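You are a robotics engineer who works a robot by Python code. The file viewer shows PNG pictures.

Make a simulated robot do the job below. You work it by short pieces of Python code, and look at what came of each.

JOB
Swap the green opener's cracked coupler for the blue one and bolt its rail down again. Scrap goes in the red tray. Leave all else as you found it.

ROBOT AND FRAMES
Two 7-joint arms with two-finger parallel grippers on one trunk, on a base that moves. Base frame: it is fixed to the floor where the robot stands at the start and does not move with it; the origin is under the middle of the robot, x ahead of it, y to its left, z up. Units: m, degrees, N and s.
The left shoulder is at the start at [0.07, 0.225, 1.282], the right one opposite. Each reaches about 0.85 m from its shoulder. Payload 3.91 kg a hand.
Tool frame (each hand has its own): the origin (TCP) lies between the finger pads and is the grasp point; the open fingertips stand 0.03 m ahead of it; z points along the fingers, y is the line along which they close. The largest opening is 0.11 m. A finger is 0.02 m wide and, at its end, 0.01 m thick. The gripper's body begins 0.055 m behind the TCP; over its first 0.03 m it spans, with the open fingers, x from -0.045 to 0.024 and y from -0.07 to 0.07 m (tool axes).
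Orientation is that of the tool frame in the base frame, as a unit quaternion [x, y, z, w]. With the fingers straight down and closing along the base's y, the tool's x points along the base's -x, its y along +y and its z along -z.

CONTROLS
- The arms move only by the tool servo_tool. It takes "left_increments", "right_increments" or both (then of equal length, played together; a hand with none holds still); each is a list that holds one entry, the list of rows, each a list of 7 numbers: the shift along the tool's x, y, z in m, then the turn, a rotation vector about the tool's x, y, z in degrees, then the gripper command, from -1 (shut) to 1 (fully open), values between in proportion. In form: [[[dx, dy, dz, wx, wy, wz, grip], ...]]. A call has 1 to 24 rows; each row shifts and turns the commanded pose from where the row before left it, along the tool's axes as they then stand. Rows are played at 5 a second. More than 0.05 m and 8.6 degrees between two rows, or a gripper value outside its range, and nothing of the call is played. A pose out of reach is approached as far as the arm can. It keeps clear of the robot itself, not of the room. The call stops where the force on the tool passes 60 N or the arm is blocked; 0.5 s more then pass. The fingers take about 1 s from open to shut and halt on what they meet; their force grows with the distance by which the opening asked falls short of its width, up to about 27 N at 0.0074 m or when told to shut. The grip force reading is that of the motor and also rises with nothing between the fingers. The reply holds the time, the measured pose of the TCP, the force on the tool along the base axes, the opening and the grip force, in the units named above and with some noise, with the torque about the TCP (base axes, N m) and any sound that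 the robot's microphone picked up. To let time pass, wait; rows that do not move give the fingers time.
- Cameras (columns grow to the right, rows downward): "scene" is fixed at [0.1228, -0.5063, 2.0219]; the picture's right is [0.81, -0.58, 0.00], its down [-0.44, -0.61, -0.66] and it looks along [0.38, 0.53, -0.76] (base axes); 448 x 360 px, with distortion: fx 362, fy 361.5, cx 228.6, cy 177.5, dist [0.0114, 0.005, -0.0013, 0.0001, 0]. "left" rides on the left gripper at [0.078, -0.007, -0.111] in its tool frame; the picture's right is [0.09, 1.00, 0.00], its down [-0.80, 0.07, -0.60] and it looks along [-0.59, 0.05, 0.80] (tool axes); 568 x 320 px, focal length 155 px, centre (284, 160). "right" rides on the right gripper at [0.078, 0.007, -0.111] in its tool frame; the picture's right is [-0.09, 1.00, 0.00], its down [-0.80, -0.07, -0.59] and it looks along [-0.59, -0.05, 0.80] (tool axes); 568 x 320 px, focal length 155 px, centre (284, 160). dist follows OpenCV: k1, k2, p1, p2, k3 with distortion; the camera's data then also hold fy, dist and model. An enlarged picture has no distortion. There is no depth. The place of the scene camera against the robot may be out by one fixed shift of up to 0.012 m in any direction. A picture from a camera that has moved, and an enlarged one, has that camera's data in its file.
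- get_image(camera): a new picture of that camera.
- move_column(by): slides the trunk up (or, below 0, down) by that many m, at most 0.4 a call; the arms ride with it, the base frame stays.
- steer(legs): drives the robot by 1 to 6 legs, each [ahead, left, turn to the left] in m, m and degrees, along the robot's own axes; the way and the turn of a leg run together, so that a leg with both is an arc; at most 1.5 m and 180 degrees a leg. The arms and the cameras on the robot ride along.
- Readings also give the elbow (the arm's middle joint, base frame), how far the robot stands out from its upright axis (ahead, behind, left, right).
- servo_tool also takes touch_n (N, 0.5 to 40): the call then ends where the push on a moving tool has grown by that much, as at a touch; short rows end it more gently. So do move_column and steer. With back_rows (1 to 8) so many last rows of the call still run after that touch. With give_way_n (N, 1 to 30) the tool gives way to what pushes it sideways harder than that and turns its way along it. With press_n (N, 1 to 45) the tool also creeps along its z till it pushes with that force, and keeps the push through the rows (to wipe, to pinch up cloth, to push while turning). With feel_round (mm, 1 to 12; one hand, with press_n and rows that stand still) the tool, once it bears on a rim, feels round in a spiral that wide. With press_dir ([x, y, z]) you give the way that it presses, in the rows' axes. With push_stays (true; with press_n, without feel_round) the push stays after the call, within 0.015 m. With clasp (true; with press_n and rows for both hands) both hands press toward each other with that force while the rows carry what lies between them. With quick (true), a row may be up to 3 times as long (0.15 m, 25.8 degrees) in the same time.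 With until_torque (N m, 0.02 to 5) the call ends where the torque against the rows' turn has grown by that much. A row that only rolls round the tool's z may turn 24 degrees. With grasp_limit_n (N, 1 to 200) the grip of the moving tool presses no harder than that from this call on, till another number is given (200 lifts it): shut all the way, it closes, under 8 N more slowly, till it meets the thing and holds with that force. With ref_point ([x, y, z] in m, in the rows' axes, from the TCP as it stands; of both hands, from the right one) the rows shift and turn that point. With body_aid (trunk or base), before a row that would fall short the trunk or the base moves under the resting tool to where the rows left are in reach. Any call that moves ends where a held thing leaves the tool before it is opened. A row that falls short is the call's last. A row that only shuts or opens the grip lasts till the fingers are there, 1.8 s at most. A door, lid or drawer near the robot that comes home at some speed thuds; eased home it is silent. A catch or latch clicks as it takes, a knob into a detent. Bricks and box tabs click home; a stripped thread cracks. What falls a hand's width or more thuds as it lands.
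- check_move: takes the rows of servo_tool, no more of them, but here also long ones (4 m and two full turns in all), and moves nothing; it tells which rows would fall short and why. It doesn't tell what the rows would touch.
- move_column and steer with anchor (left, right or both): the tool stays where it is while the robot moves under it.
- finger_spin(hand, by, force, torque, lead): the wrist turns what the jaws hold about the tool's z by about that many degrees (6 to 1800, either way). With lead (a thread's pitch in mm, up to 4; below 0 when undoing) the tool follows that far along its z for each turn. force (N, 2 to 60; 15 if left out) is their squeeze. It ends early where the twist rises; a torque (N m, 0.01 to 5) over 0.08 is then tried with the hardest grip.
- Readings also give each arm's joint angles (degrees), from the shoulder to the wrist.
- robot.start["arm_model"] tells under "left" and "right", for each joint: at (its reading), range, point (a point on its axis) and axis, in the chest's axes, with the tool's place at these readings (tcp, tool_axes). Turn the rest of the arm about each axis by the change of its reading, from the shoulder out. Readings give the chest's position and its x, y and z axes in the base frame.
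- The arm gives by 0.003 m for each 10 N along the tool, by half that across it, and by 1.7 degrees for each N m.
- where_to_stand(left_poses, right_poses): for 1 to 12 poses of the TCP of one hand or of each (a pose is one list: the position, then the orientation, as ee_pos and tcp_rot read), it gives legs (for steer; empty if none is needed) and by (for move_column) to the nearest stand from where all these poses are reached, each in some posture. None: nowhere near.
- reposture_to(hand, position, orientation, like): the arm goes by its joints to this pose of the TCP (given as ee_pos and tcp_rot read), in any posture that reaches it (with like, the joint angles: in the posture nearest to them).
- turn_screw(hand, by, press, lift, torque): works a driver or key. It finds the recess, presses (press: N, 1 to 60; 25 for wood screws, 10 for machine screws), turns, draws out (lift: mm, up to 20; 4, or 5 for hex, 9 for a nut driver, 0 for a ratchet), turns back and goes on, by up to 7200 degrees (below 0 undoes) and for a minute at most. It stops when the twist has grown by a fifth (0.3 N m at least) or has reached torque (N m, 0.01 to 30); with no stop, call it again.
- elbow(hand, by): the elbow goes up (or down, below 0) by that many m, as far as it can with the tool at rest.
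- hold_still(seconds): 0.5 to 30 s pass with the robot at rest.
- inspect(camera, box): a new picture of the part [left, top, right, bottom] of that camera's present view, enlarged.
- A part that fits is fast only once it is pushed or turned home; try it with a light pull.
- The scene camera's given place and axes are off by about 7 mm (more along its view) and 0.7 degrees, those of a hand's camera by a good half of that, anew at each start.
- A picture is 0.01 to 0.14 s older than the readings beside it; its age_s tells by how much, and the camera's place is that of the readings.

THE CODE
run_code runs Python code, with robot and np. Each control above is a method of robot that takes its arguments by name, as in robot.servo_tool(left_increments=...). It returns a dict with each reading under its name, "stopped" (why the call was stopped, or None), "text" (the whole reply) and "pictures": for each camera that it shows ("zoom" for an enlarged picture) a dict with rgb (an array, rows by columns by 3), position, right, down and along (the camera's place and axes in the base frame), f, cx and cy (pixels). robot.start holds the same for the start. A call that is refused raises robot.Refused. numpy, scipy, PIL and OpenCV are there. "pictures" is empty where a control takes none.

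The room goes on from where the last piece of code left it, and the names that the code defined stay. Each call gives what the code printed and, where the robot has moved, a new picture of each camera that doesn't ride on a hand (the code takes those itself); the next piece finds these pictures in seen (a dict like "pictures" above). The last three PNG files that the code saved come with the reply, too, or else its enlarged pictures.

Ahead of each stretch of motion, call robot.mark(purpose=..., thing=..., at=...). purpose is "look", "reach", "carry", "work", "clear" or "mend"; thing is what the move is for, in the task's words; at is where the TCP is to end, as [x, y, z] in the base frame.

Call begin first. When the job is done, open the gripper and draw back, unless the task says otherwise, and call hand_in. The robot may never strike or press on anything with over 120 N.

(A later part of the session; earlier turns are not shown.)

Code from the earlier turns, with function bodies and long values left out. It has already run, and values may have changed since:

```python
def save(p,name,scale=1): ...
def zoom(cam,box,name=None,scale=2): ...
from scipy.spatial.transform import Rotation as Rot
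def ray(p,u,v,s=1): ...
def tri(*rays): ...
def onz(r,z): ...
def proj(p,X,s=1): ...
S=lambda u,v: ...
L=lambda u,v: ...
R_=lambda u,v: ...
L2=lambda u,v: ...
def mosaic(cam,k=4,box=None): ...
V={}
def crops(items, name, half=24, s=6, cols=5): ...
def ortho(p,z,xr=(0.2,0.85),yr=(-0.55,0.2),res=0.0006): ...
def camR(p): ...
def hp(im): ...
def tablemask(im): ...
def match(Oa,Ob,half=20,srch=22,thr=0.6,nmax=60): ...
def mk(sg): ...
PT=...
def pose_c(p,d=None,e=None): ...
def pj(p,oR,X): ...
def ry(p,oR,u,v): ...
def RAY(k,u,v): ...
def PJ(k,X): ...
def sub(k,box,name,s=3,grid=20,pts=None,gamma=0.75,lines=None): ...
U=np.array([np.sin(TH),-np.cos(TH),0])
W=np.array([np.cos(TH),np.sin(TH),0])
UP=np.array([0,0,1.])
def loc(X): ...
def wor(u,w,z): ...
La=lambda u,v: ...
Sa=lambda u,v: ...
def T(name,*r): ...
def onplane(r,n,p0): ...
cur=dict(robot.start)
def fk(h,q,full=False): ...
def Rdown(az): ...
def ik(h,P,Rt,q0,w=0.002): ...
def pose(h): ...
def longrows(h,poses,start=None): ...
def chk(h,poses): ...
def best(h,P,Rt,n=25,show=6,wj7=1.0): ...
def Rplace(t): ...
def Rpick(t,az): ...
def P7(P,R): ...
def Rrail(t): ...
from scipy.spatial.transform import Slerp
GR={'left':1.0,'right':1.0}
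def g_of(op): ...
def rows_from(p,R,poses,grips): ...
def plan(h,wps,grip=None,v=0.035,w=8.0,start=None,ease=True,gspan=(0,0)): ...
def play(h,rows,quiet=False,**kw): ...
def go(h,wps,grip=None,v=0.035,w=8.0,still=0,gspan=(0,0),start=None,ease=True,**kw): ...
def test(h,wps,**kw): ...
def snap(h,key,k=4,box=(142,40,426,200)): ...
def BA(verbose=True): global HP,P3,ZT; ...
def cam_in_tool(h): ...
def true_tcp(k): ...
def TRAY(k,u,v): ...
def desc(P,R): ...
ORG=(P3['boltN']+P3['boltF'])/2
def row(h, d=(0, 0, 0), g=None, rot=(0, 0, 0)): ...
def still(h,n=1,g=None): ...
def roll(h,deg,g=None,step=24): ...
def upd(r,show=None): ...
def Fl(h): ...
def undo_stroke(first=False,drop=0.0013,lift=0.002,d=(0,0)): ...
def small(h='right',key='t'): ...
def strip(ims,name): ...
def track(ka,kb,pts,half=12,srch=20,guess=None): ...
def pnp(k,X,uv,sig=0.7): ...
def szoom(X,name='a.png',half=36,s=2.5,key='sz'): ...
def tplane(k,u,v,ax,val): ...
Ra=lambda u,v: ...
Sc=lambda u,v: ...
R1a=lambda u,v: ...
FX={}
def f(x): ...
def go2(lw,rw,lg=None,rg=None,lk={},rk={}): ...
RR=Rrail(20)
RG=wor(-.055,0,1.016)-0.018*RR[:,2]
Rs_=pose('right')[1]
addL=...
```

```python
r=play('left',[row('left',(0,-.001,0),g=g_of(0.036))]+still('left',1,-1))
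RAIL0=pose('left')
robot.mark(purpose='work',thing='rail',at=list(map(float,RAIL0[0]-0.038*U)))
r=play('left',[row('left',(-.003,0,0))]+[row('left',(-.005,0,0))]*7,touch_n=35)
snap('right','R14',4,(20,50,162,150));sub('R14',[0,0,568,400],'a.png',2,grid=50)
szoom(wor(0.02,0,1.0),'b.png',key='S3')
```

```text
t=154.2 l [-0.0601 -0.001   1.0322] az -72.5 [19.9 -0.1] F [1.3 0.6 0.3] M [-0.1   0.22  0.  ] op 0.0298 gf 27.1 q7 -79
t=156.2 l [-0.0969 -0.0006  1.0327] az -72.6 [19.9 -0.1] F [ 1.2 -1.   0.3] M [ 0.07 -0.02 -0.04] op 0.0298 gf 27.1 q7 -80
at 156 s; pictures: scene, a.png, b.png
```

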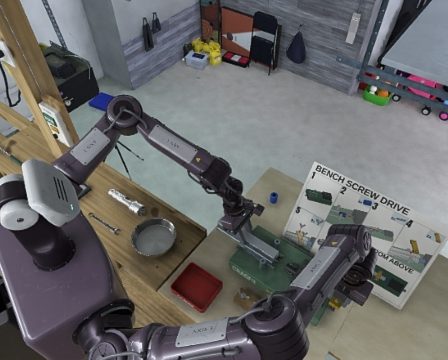

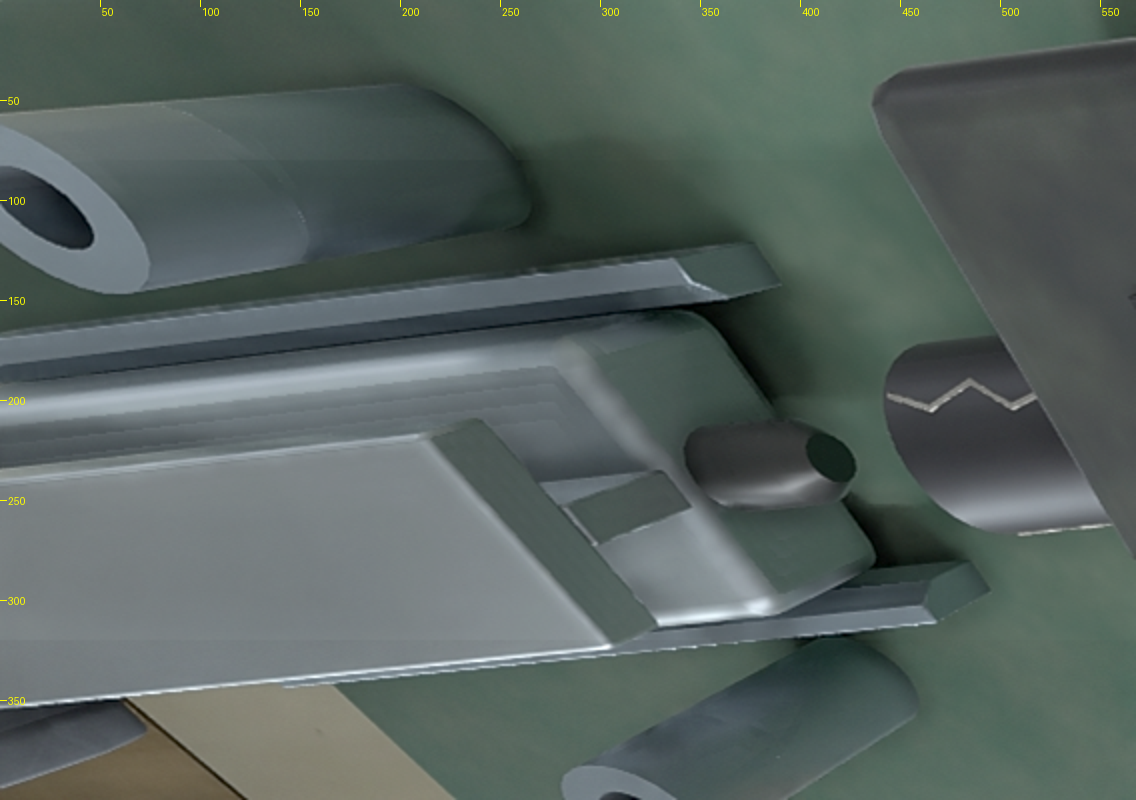

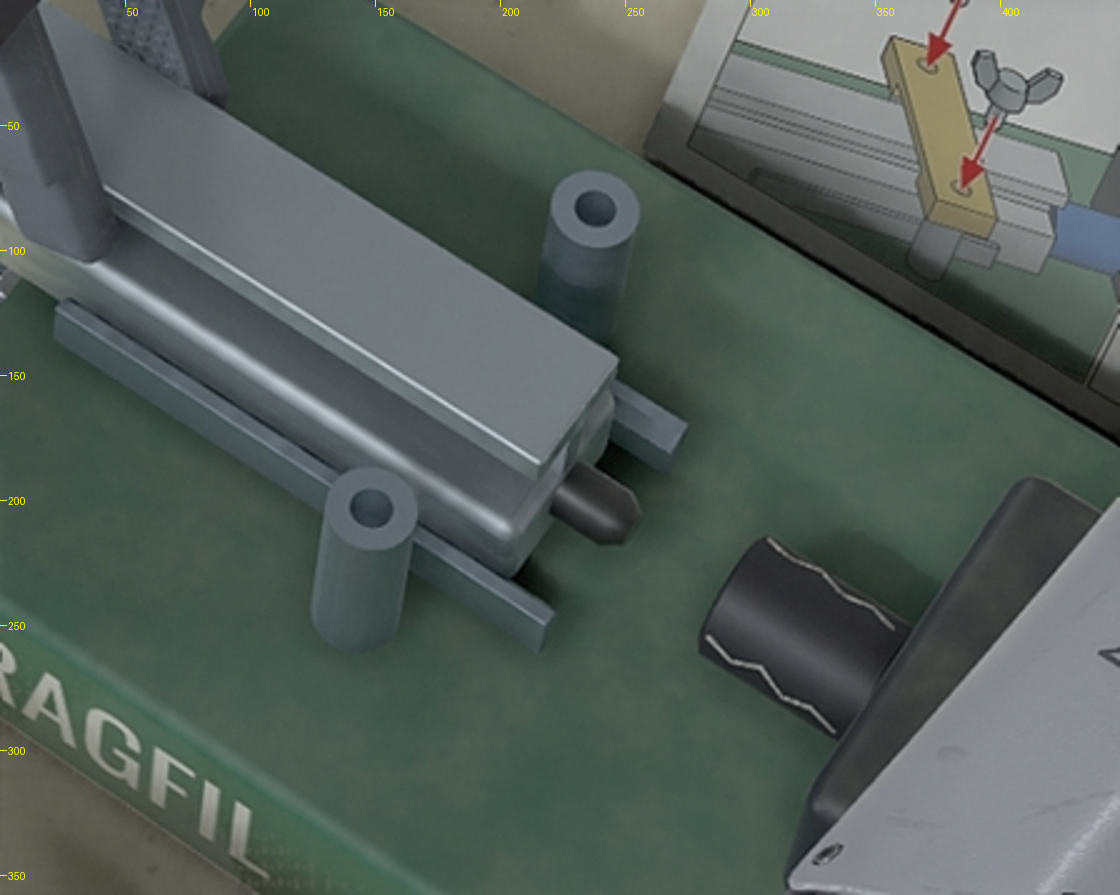

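```python
V['R14']['e']=V['R13']['e']
Rb=lambda u,v:RAY('R14',u/2,v/2);Sb=lambda u,v:RAY('S3',u/2.5,v/2.5)
T('rail corner n',Rb(611,646),Sb(538,466));T('rail corner f',Rb(427,437),Sb(618,360))
T('pin tip',Rb(831,457),Sb(631,528))
print(loc(onplane(Rb(831,457),W,ORG)))
print('coupler end',loc(onz(Sb(725,575),1.0005)))
print('green edge',loc(onz(RAY('R10',210,10),.9735)),loc(onz(RAY('R10',334,320),.9735)),loc(onz(RAY('L1',600,671),.9735)))
sub('S0',[700,150,1080,430],'a.png',3.5,grid=0)
```

```text
rail corner n [ 0.5531 -0.1443  1.0181] loc [ 0.0215 -0.0152  1.0181] [0.2, 0.2]
rail corner f [ 0.5812 -0.136   1.0183] loc [0.022  0.0141 1.0183] [0.0, 0.0]
pin tip [ 0.5724 -0.1553  0.9867] loc [ 0.0377 -0.0001  0.9867] [0.2, 0.2]
[ 0.0392 -0.      0.9879]
coupler end [ 0.0604 -0.0045  1.0005]
green edge [-0.0958  0.0771  0.9735] [-0.0977  0.0218  0.9735] [-0.0983  0.0447  0.9735]
at 156 s; pictures: a.png
```

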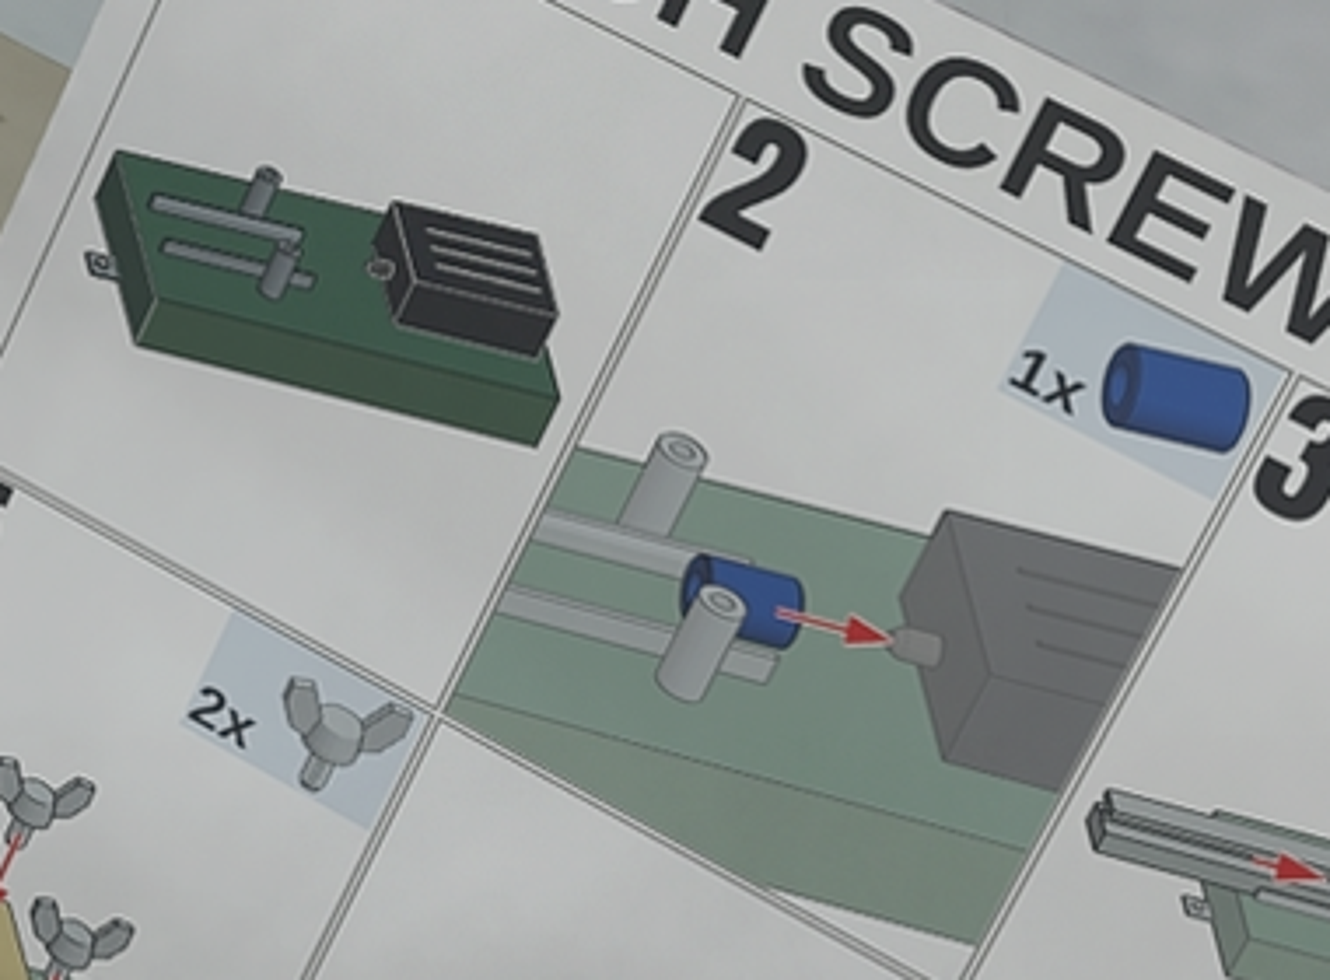

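```python
RAIL1=pose('left')
robot.mark(purpose='clear',thing='rail',at=list(map(float,RAIL1[0]+UP*0.03)))
play('left',still('left',1,g_of(0.046)))
CG=wor(.077,0,.9877)-0.022*RR[:,2];print(loc(CG))
robot.mark(purpose='reach',thing='cracked coupler',at=list(map(float,CG)))
wps=[(wor(-.075,0,1.062),RR),(wor(.035,0,1.064),RR),(CG+UP*0.035-U*0.004,RR),(CG+UP*0.004,RR)]
test('left',wps,v=0.025)
go('left',wps,v=0.025)
snap('left','L2',4,(142,20,426,200))
sub('L2',[0,0,1136,720],'a.png',1.3,grid=50,pts=list(P3.values()))
szoom(wor(0.02,0,1.0),'b.png',key='sz',s=2)
```

```text
t=156.9 l [-0.0974 -0.0009  1.0328] az -72.6 [19.9  0. ] Fm [ 0.5 -0.3  0.2] M [ 0.02 -0.02  0.  ] op 0.0457 gf 0.0 q7 -80
[0.0695 0.     1.0084]
11 every row is in reach
t=160.1 l [0.0692 0.0004 1.0126] az -72.7 [19.9 -0.1] F [0.6 0.5 0.2] M [-0.01 -0.03  0.01] op 0.0457 gf 0.1 q7 -80
at 160 s; pictures: scene, a.png, b.png
```

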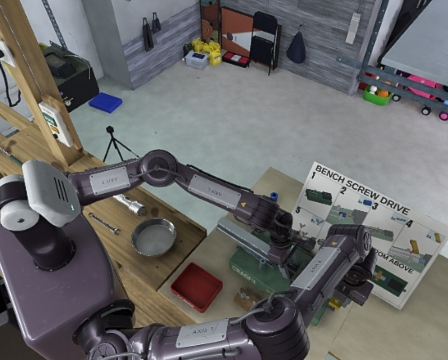

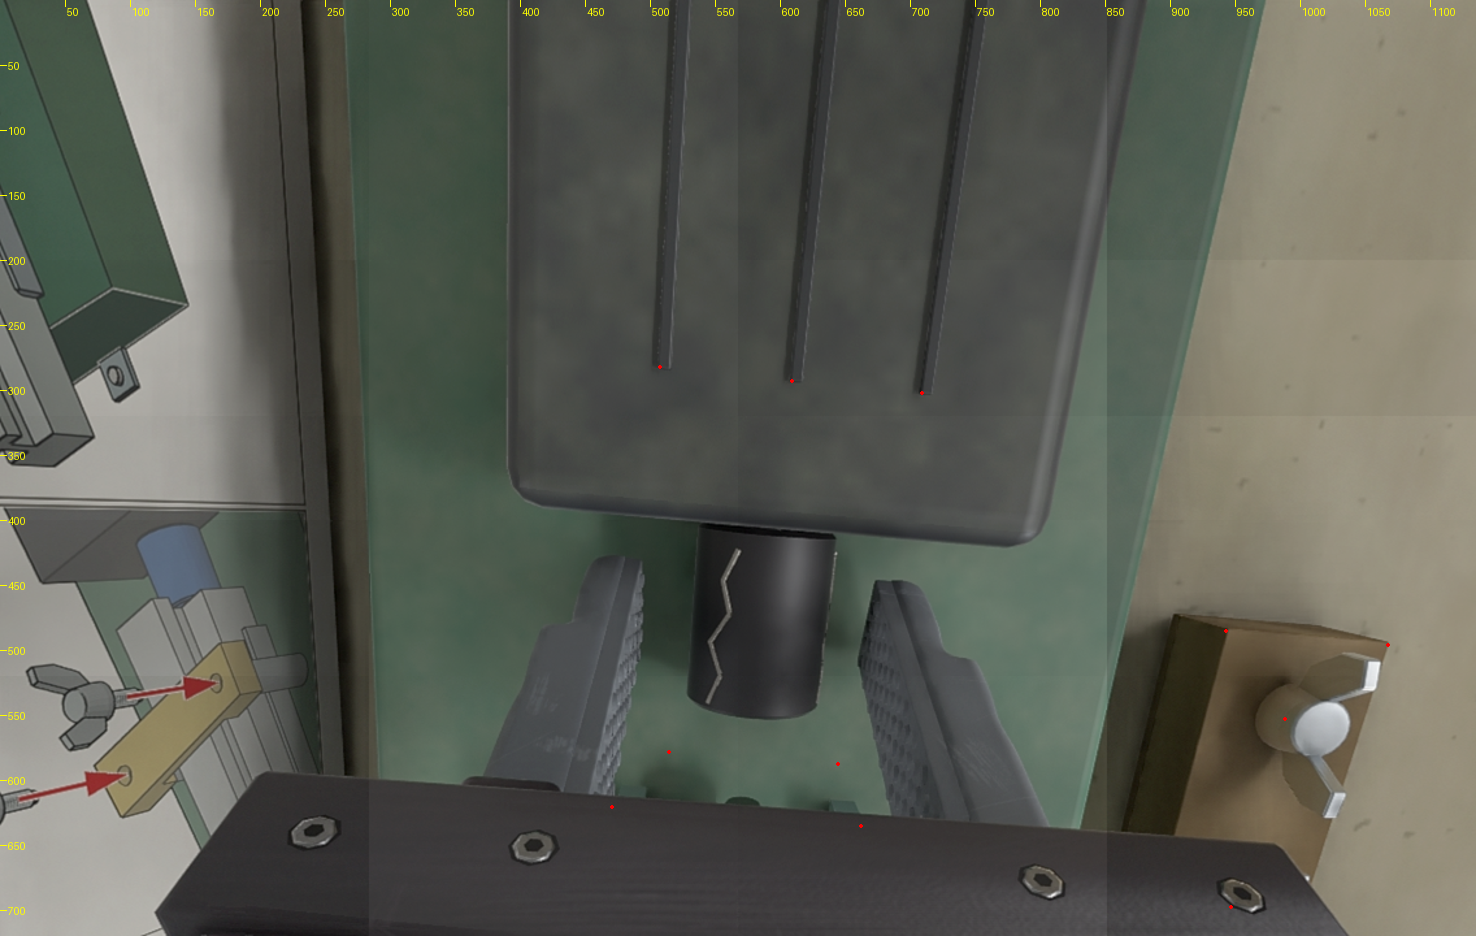

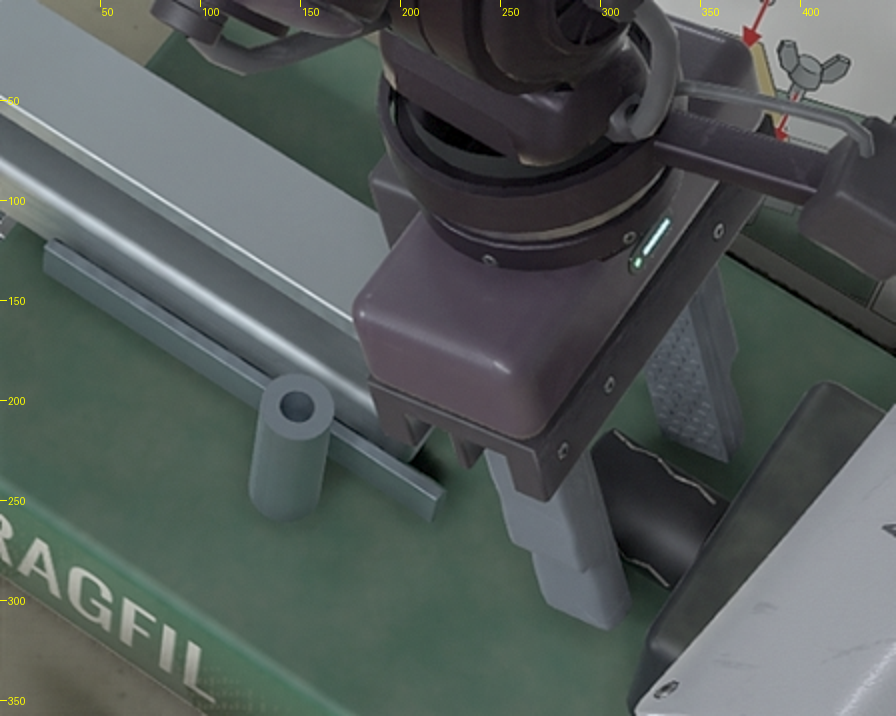

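```python
pnp('L2',[P3[n] for n in ('ribF','ribM','ribN','blkC','blkB')],np.array([(664,367.5),(795.5,382),(925.5,394.5),(1228,629.5),(1390,642)])/1.3)
Lc=lambda u,v:RAY('L2',u/1.3,v/1.3)
print('ends',loc(onz(Lc(760,719),1.0005)),loc(onz(Lc(768,534),1.0013)))
print('sides',[loc(onz(Lc(*q),.9877)) for q in [(698,540),(688,690),(836,545),(819,700)]])
def circ(u,w,z,r,n=48): return [wor(u,w+r*np.cos(a),z+r*np.sin(a)) for a in np.linspace(0,2*np.pi,n)]
sub('L2',[480,360,720,640],'a.png',4,lines=[circ(.0615,0,.9877,.0137),circ(.0975,0,.9877,.0137)])
```

```text
L2 res 0.9 true loc [0.0698 0.0009 1.0134] az -72.64 z(uw) [19.84 -0.01] | read loc [0.0692 0.0004 1.0126] az -72.73 z(uw) [19.93 -0.14]
ends [ 0.0615 -0.0011  1.0005] [0.0966 0.0008 1.0013]
sides [array([0.0936, 0.0135, 0.9877]), array([0.063 , 0.0134, 0.9877]), array([ 0.0949, -0.0138,  0.9877]), array([ 0.063 , -0.0141,  0.9877])]
at 160 s; pictures: a.png
```

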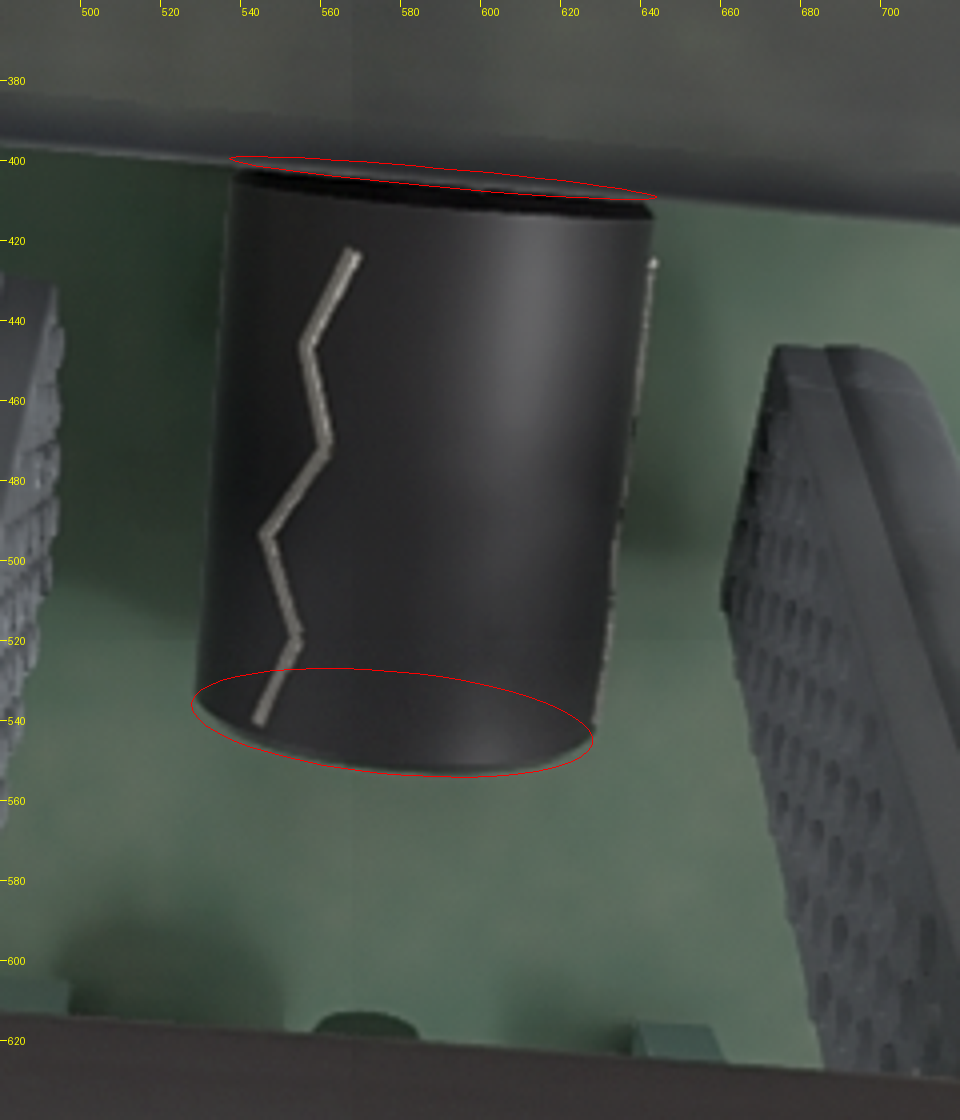

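```python
r=play('left',[row('left',(0,-.0011,-.0046),g=g_of(0.035))]+still('left',1,-1))
robot.mark(purpose='work',thing='cracked coupler',at=list(map(float,CG-0.0185*U)))
if np.abs(Fl('left')).max()<8:
    r=play('left',[row('left',(-.0025,0,0))]+[row('left',(-.004,0,0))]*4,touch_n=38)
snap('left','L3',4,(213,60,355,200))
sub('L3',[100,100,468,500],'a.png',2.5,grid=50)
```

```text
t=161.2 l [ 0.069  -0.0003  1.0087] az -72.5 [20.1  0.2] F [ 1.  -0.3 -0.2] M [-0.03  0.03  0.  ] op 0.0264 gf 27.1 q7 -80
t=162.9 l [ 0.0515 -0.0008  1.0077] az -72.7 [20.2  0.1] F [-0.6 -0.   0.5] M [-0.01  0.01  0.02] op 0.0264 gf 26.9 q7 -80
at 163 s; pictures: scene, a.png
```

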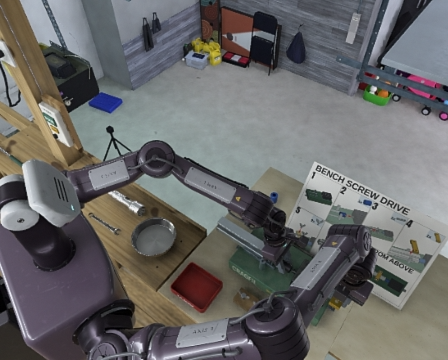

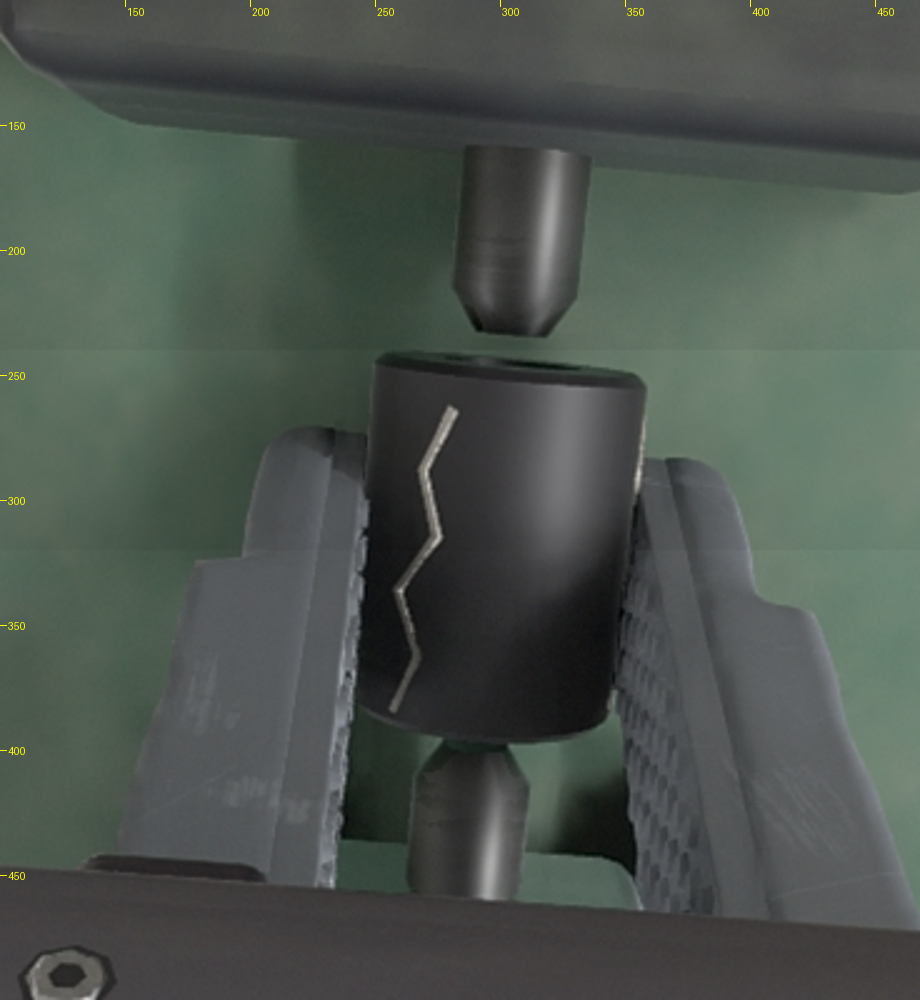

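```python
TR=np.array([0.332,-0.051,0.9233+0.003+0.0137])
TP=TR-0.022*RR[:,2]
robot.mark(purpose='carry',thing='cracked coupler, to the red tray',at=list(map(float,TP)))
P,R=pose('left')
wps=[(P+UP*0.025-U*0.0008,R),(P+UP*0.058-U*0.002,R),(wor(0.01,-.075,1.085),R),(TP+UP*0.085+0.03*W+0.01*U,R),(TP+UP*0.04,R),(TP+UP*0.008,R)]
test('left',wps,v=0.03)
rows=plan('left',wps,v=0.03);print(np.array(rows)[:5])
```

```text
16 every row is in reach
[[ 0.0037 -0.     -0.0111  0.      0.      0.     -1.    ]
 [ 0.0074 -0.0001 -0.0221  0.      0.      0.     -1.    ]
 [ 0.0069  0.0029 -0.027   0.      0.      0.     -1.    ]
 [-0.0083  0.0247 -0.0127  0.      0.      0.     -1.    ]
 [-0.0107  0.0257 -0.0085  0.      0.      0.     -1.    ]]
at 163 s; pictures: scene
```

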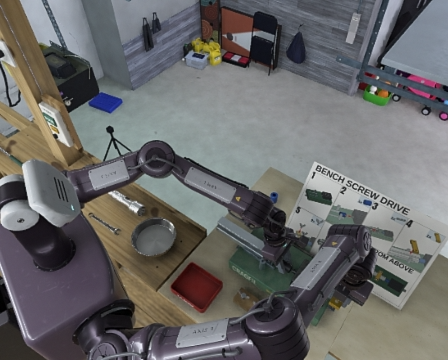

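```python
rows=[row('left',(-.0005,0,.006))]+plan('left',wps,v=0.03,start=(P+UP*.006-U*.0005,R))
play('left',rows)
snap('left','t',2,(142,40,426,200));sub('t',[0,0,568,320],'a.png',2,grid=50)
```

```text
t=167.2 l [-0.1405 -0.1968  0.9707] az -72.6 [19.9 -0. ] F [ 0.1 -0.  -0.1] M [0.01 0.01 0.01] op 0.0264 gf 27.5 q7 -58
at 167 s; pictures: scene, a.png
```

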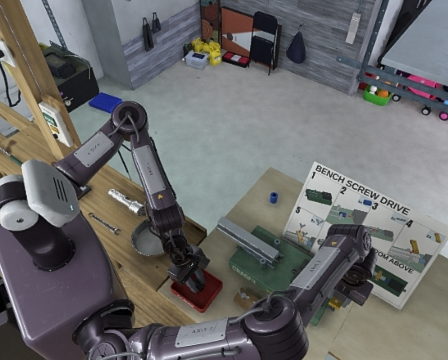

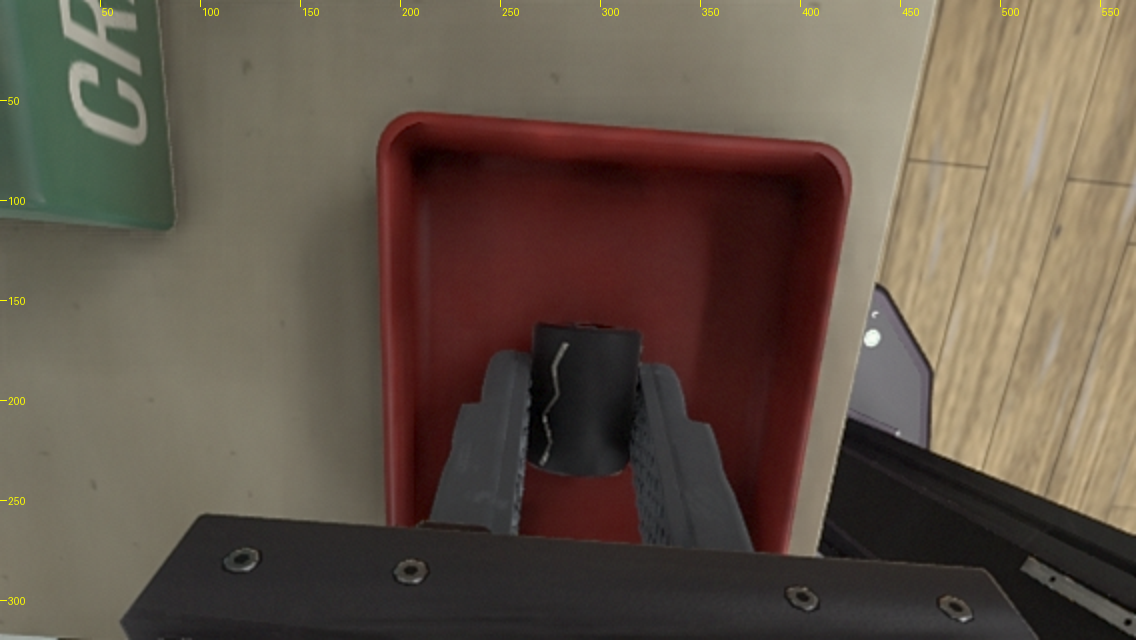

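```python
r=play('left',[row('left',(0,0,-.004))]*2+[row('left',(0,0,-.002))]*3,touch_n=3)
if r['stopped']:
    robot.mark(purpose='clear',thing='cracked coupler',at=list(map(float,TP+UP*0.05)))
    play('left',still('left',1,g_of(0.05)))
    TT=27;RP=Rpick(TT,-35);RPL=Rplace(TT)
    BL=P3['bluetop'].copy();BL[2]=(BL[2]+ZT)/2
    BG=BL-0.023*RP[:,2]
    def sl(Ra_,Rb_,t): return Slerp([0,1],Rot.from_matrix([Ra_,Rb_]))(t).as_matrix()
    P,R=pose('left')
    wps=[(P+UP*0.05,R),(wor(-.15,-.13,1.09),sl(R,RP,.15)),(wor(-.17,.05,1.105),sl(R,RP,.6)),(BG-0.075*RP[:,2]+UP*0.04,RP),(BG-0.04*RP[:,2],RP)]
    for a in wps: print(loc(a[0]))
    test('left',wps,v=0.04)
```

```text
t=168.5 l [-0.1415 -0.197   0.9626] az -72.6 [19.9 -0. ] F [-0.4  0.  -0.8] M [-0.02  0.01  0.02] op 0.0264 gf 26.7 q7 -59
  STOP: stopped in row 4 (left hand): the force on the tool changed by as much as was asked; the commanded pose now lies on the row's line, as far along as the tool got {'stopped in row 4 (left hand)': "the force on the tool changed by as much as was asked; the commanded pose now lies on the row's line, as far along as the tool got"}
t=169.2 l [-0.1414 -0.1972  0.9622] az -72.6 [19.9 -0. ] Fm [ 0.2  0.3 -0.1] M [0.01 0.04 0.01] op 0.0505 gf 0.0 q7 -59
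[-0.1414 -0.1972  1.0122]
[-0.15 -0.13  1.09]
[-0.17   0.05   1.105]
[-0.1957  0.1832  1.0257]
[-0.1709  0.2022  0.9698]
16 every row is in reach
at 169 s; pictures: scene
```

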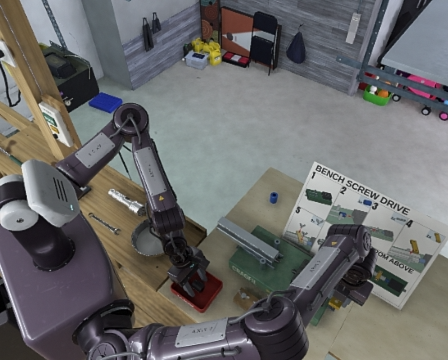

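```python
def boxpts(x,y,z,n=5): return np.array(np.meshgrid(np.linspace(*x,n),np.linspace(*y,n),np.linspace(*z,n))).reshape(3,-1).T
HAND={'fing':boxpts((-.013,.013),(-.04,.04),(-.055,.03)),'body':boxpts((-.05,.035),(-.08,.08),(-.125,-.055)),'cam':boxpts((.04,.11),(-.028,.028),(-.15,-.095)),'wrist':boxpts((-.055,.055),(-.055,.055),(-.24,-.125))}
OBS={'rail':((-.2,.04),(-.02,.02),(.97,1.019)),'posts':((-.01,.01),(-.052,.052),(.97,1.017)),'base':((-.1,.22),(-.085,.085),(.9,.974)),'motor':((.1,.21),(-.045,.045),(.97,1.02)),'table':((-.23,.3),(-.28,.38),(.8,.9233)),'bench':((-.8,-.24),(-.9,-.02),(.8,1.0))}
def clear(h,rows,start=None):
    p,R=pose(h) if start is None else start;B=np.stack([U,W,UP],1);res={}
    for i,r in enumerate(rows):
        p=p+R@np.array(r[:3]);R=R@Rot.from_rotvec(np.radians(r[3:6])).as_matrix()
        for hn,hp_ in HAND.items():
            Q=(p+hp_@R.T-ORG)@B
            for on,b in OBS.items():
                b=np.array(b);d=np.linalg.norm(np.maximum(0,np.maximum(b[:,0]-Q,Q-b[:,1])),axis=1).min()
                if d<res.get((hn,on),(9,))[0]: res[(hn,on)]=(round(d,3),i)
            dpl=-((Q[:,1]-.112)*.857-(Q[:,2]-.925)*.515)
            d=np.hypot(np.maximum(0,-.021-Q[:,0]),np.maximum(0,dpl)).min()
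            if d<res.get((hn,'sheet'),(9,))[0]: res[(hn,'sheet')]=(round(d,3),i)
    print({k:(float(v[0]),v[1]) for k,v in res.items() if v[0]<0.035});return res
rows=plan('left',wps,v=0.04);c=clear('left',rows)
if min(v[0] for k,v in c.items() if k[1]!='table')>0.015:
    robot.mark(purpose='reach',thing='blue coupler',at=list(map(float,BG)))
    play('left',rows)
    snap('left','L4',4,(142,40,568,200));sub('L4',[0,0,1704,640],'a.png',1,grid=50,pts=list(P3.values()))
    szoom(BL,'b.png',key='S4')
```

```text
{('fing', 'table'): (0.021, 15), ('body', 'table'): (0.027, 15)}
t=172.9 l [-0.1737  0.2021  0.9703] az -34.1 [45.3 32.7] F [-0.8 -1.1  1.5] M [ 0.02 -0.01  0.02] op 0.0505 gf 0.0 q7 -84
at 173 s; pictures: scene, a.png, b.png
```

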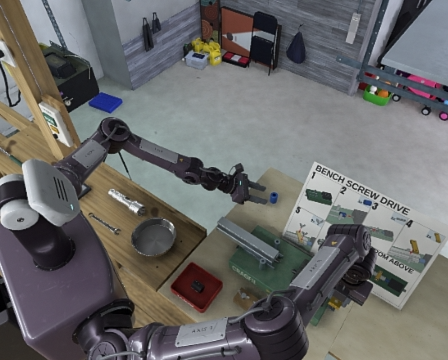

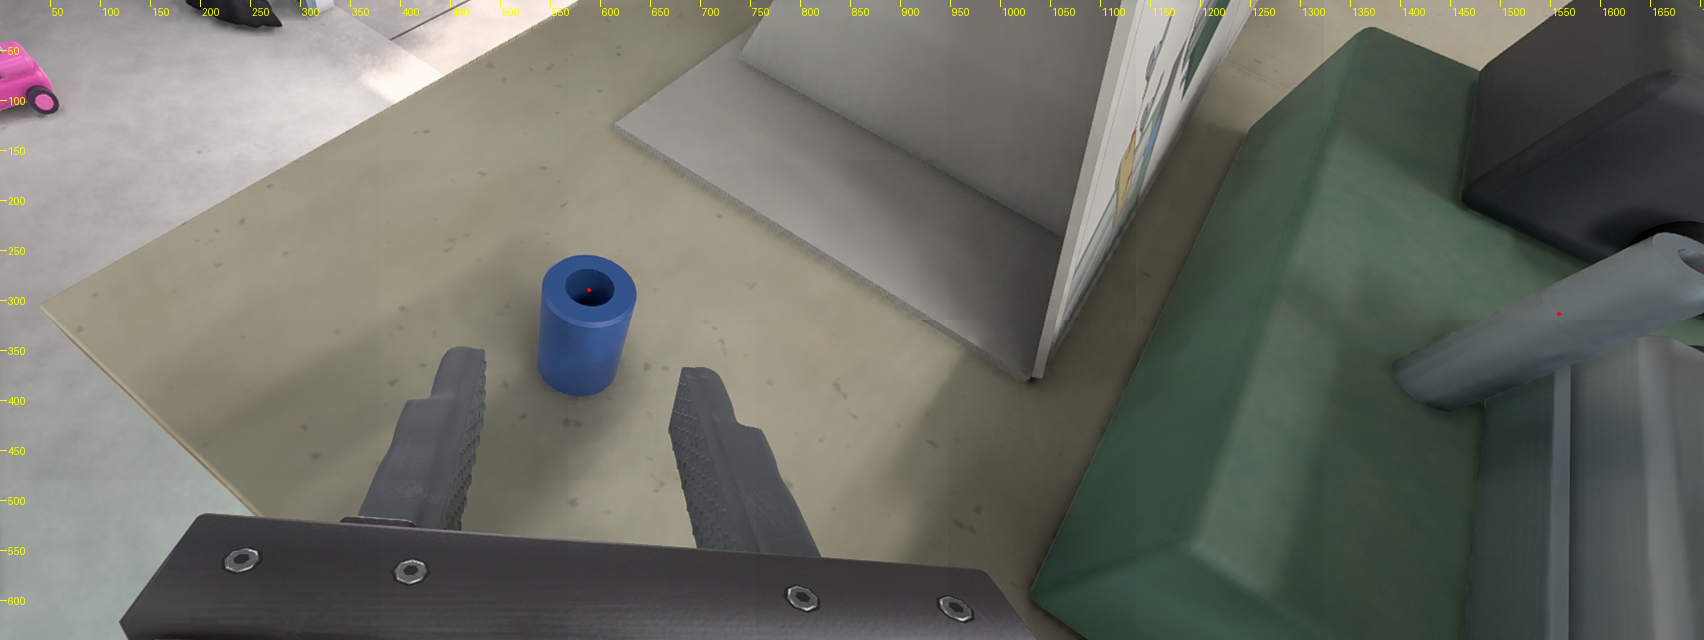

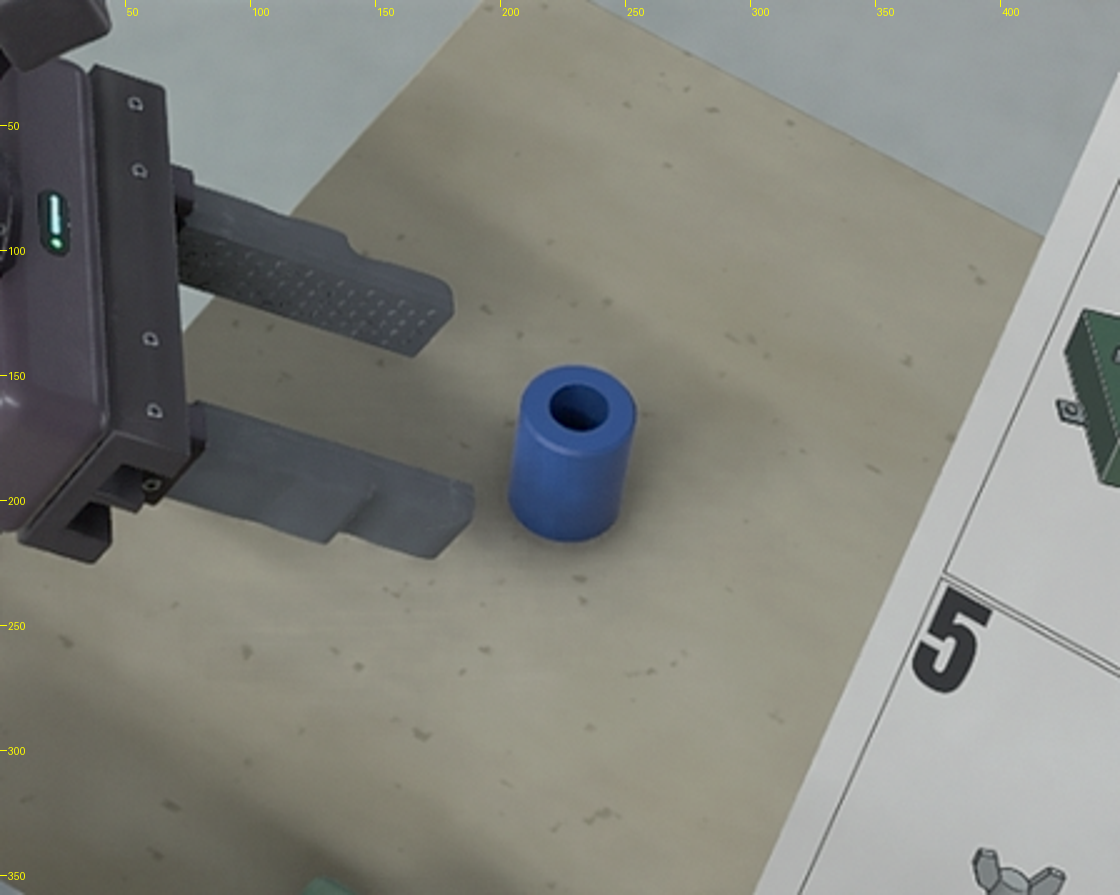

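```python
def calview(k):
    p=dict(V[k]);o,R=pose_c(p);p.update(position=o,right=R[:,0],down=R[:,1],along=R[:,2]);return p
def tabpts(k,refs=('S0','L0','R1')):
    Oa=ortho(calview(k),ZT);X=[];uv=[]
    for rk in refs:
        for m in match(Oa,ortho(calview(rk),ZT),half=14,srch=8,thr=0.85):
            X.append(onz(RAY(rk,*m[1]),ZT));uv.append(m[0])
    return X,uv
X,uv=tabpts('L4');print(len(X))
pnp('L4',X+[P3['bluetop']],uv+[(589.8,287.5)])
Pt,Rt=true_tcp('L4');print('blue in tool',Rt.T@(BL-Pt))
go('left',[(BG,RP)],v=0.014,start=(Pt,Rt))
snap('left','L5',4,(142,40,426,200))
X,uv=tabpts('L5');print(len(X));pnp('L5',X,uv)
Pt,Rt=true_tcp('L5');print('blue in tool',Rt.T@(BL-Pt),Rt.T@UP)
def circz(c,r,n=48): return [c+r*np.array([np.cos(a),np.sin(a),0]) for a in np.linspace(0,2*np.pi,n)]
sub('L5',[380,220,780,540],'a.png',3,grid=50,pts=list(P3.values()),lines=[circz(P3['bluetop'],.0068),circz(BL-UP*.017,.0136)])
```

```text
25
L4 res 3.0 true loc [-0.1745  0.2008  0.9689] az -33.99 z(uw) [45.24 32.67] | read loc [-0.1737  0.2021  0.9703] az -34.05 z(uw) [45.28 32.73]
blue in tool [0.0024 0.0009 0.0658]
t=174.9 l [-0.1402  0.2241  0.9523] az -35.0 [45. 33.] F [-0.7  0.   0.3] M [-0.06  0.01  0.02] op 0.0505 gf 0.0 q7 -83
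14
L5 res 5.2 true loc [-0.1415  0.2228  0.9522] az -34.94 z(uw) [44.76 33.23] | read loc [-0.1402  0.2241  0.9523] az -35.01 z(uw) [45.   32.98]
blue in tool [-0.0006 -0.0014  0.023 ] [ 0.8923 -0.0023 -0.4515]
at 175 s; pictures: scene, a.png
```

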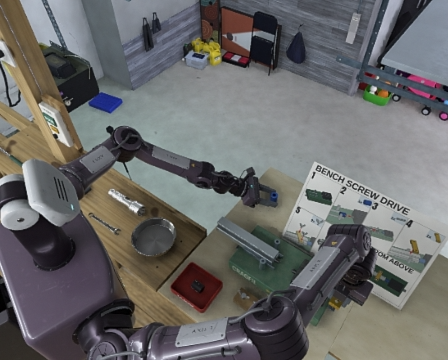

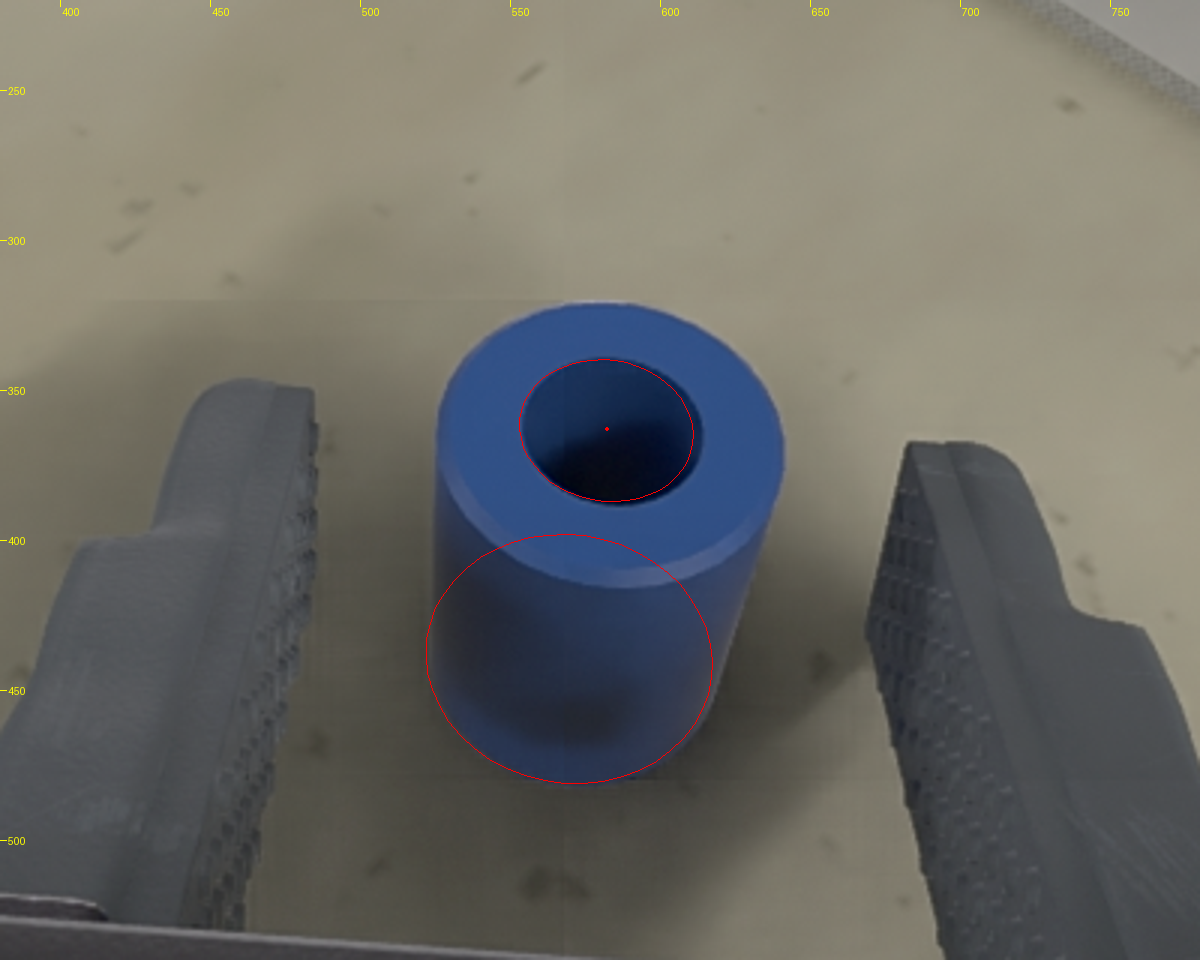

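```python
r=play('left',[[0,-.001,0,0,0,0,g_of(0.034)]]+still('left',1,-1))
snap('left','L6',4,(213,100,355,180));sub('L6',[140,0,440,320],'a.png',3,grid=20)
print(np.degrees(Rot.from_matrix(RP.T@RPL).as_rotvec()))
PRE=wor(.060,-.0002,.9877)-0.023*RPL[:,2];print(loc(PRE))
P,R=pose('left')
wps=[(P+UP*0.03-U*0.005,sl(R,RPL,.02)),(wor(-.14,.17,1.06),sl(R,RPL,.28)),(wor(-.06,.05,1.10),sl(R,RPL,.62)),(PRE+UP*0.066-U*0.012,sl(R,RPL,.94)),(PRE+UP*0.05,RPL)]
rows=plan('left',wps,v=0.03,w=8.5);print(len(rows));c=clear('left',rows);test('left',wps,v=0.03,w=8.5)
```

```text
t=176.0 l [-0.1413  0.2263  0.9512] az -35.1 [45.  32.8] F [ 0.6 -0.1 -0.5] M [-0.03 -0.01  0.02] op 0.026 gf 26.5 q7 -83
[  46.1915  -35.8795 -142.1628]
[ 0.0496 -0.0002  1.0082]
21
{('fing', 'rail'): (0.013, 20), ('fing', 'posts'): (0.025, 17), ('fing', 'motor'): (0.031, 20), ('fing', 'table'): (0.014, 0), ('body', 'table'): (0.02, 0)}
21 every row is in reach
at 176 s; pictures: scene, a.png
```

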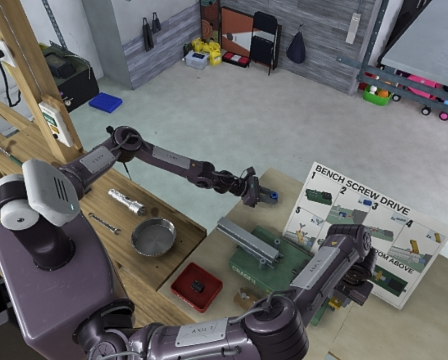

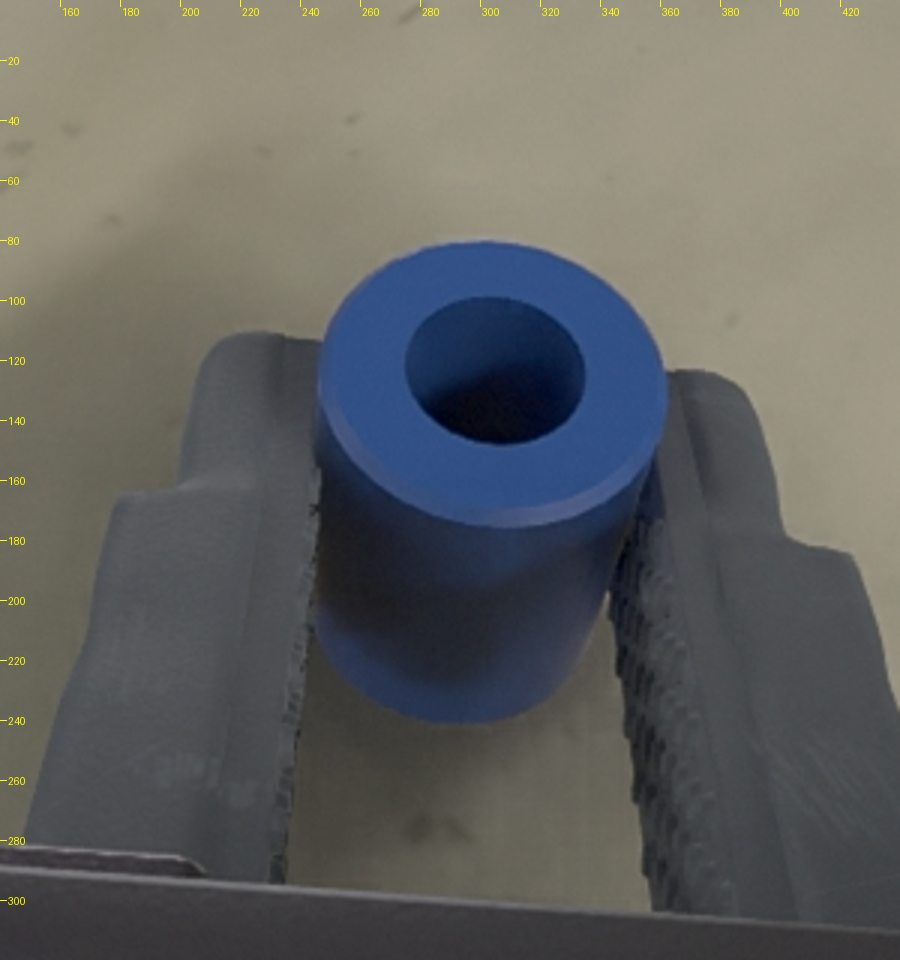

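```python
robot.mark(purpose='carry',thing='blue coupler, to the motor shaft',at=list(map(float,PRE)))
play('left',rows);print(cur['left_joint angles'])
snap('left','L7',4,(142,20,426,200))
sub('L7',[0,0,1136,720],'a.png',1.3,grid=50,pts=list(P3.values()))
snap('right','R15',4,(20,10,304,170));sub('R15',[0,100,1136,640],'b.png',1.3,grid=50,pts=list(P3.values()))
```

```text
t=181.3 l [ 0.0508 -0.0012  1.057 ] az 107.8 [27.   0.4] F [ 0.6 -0.9 -0.6] M [ 0.02 -0.05 -0.02] op 0.026 gf 27.1 q7 73
[85.4, -5.0, -77.1, 53.8, -71.4, -4.8, 72.9]
at 181 s; pictures: scene, a.png, b.png
```

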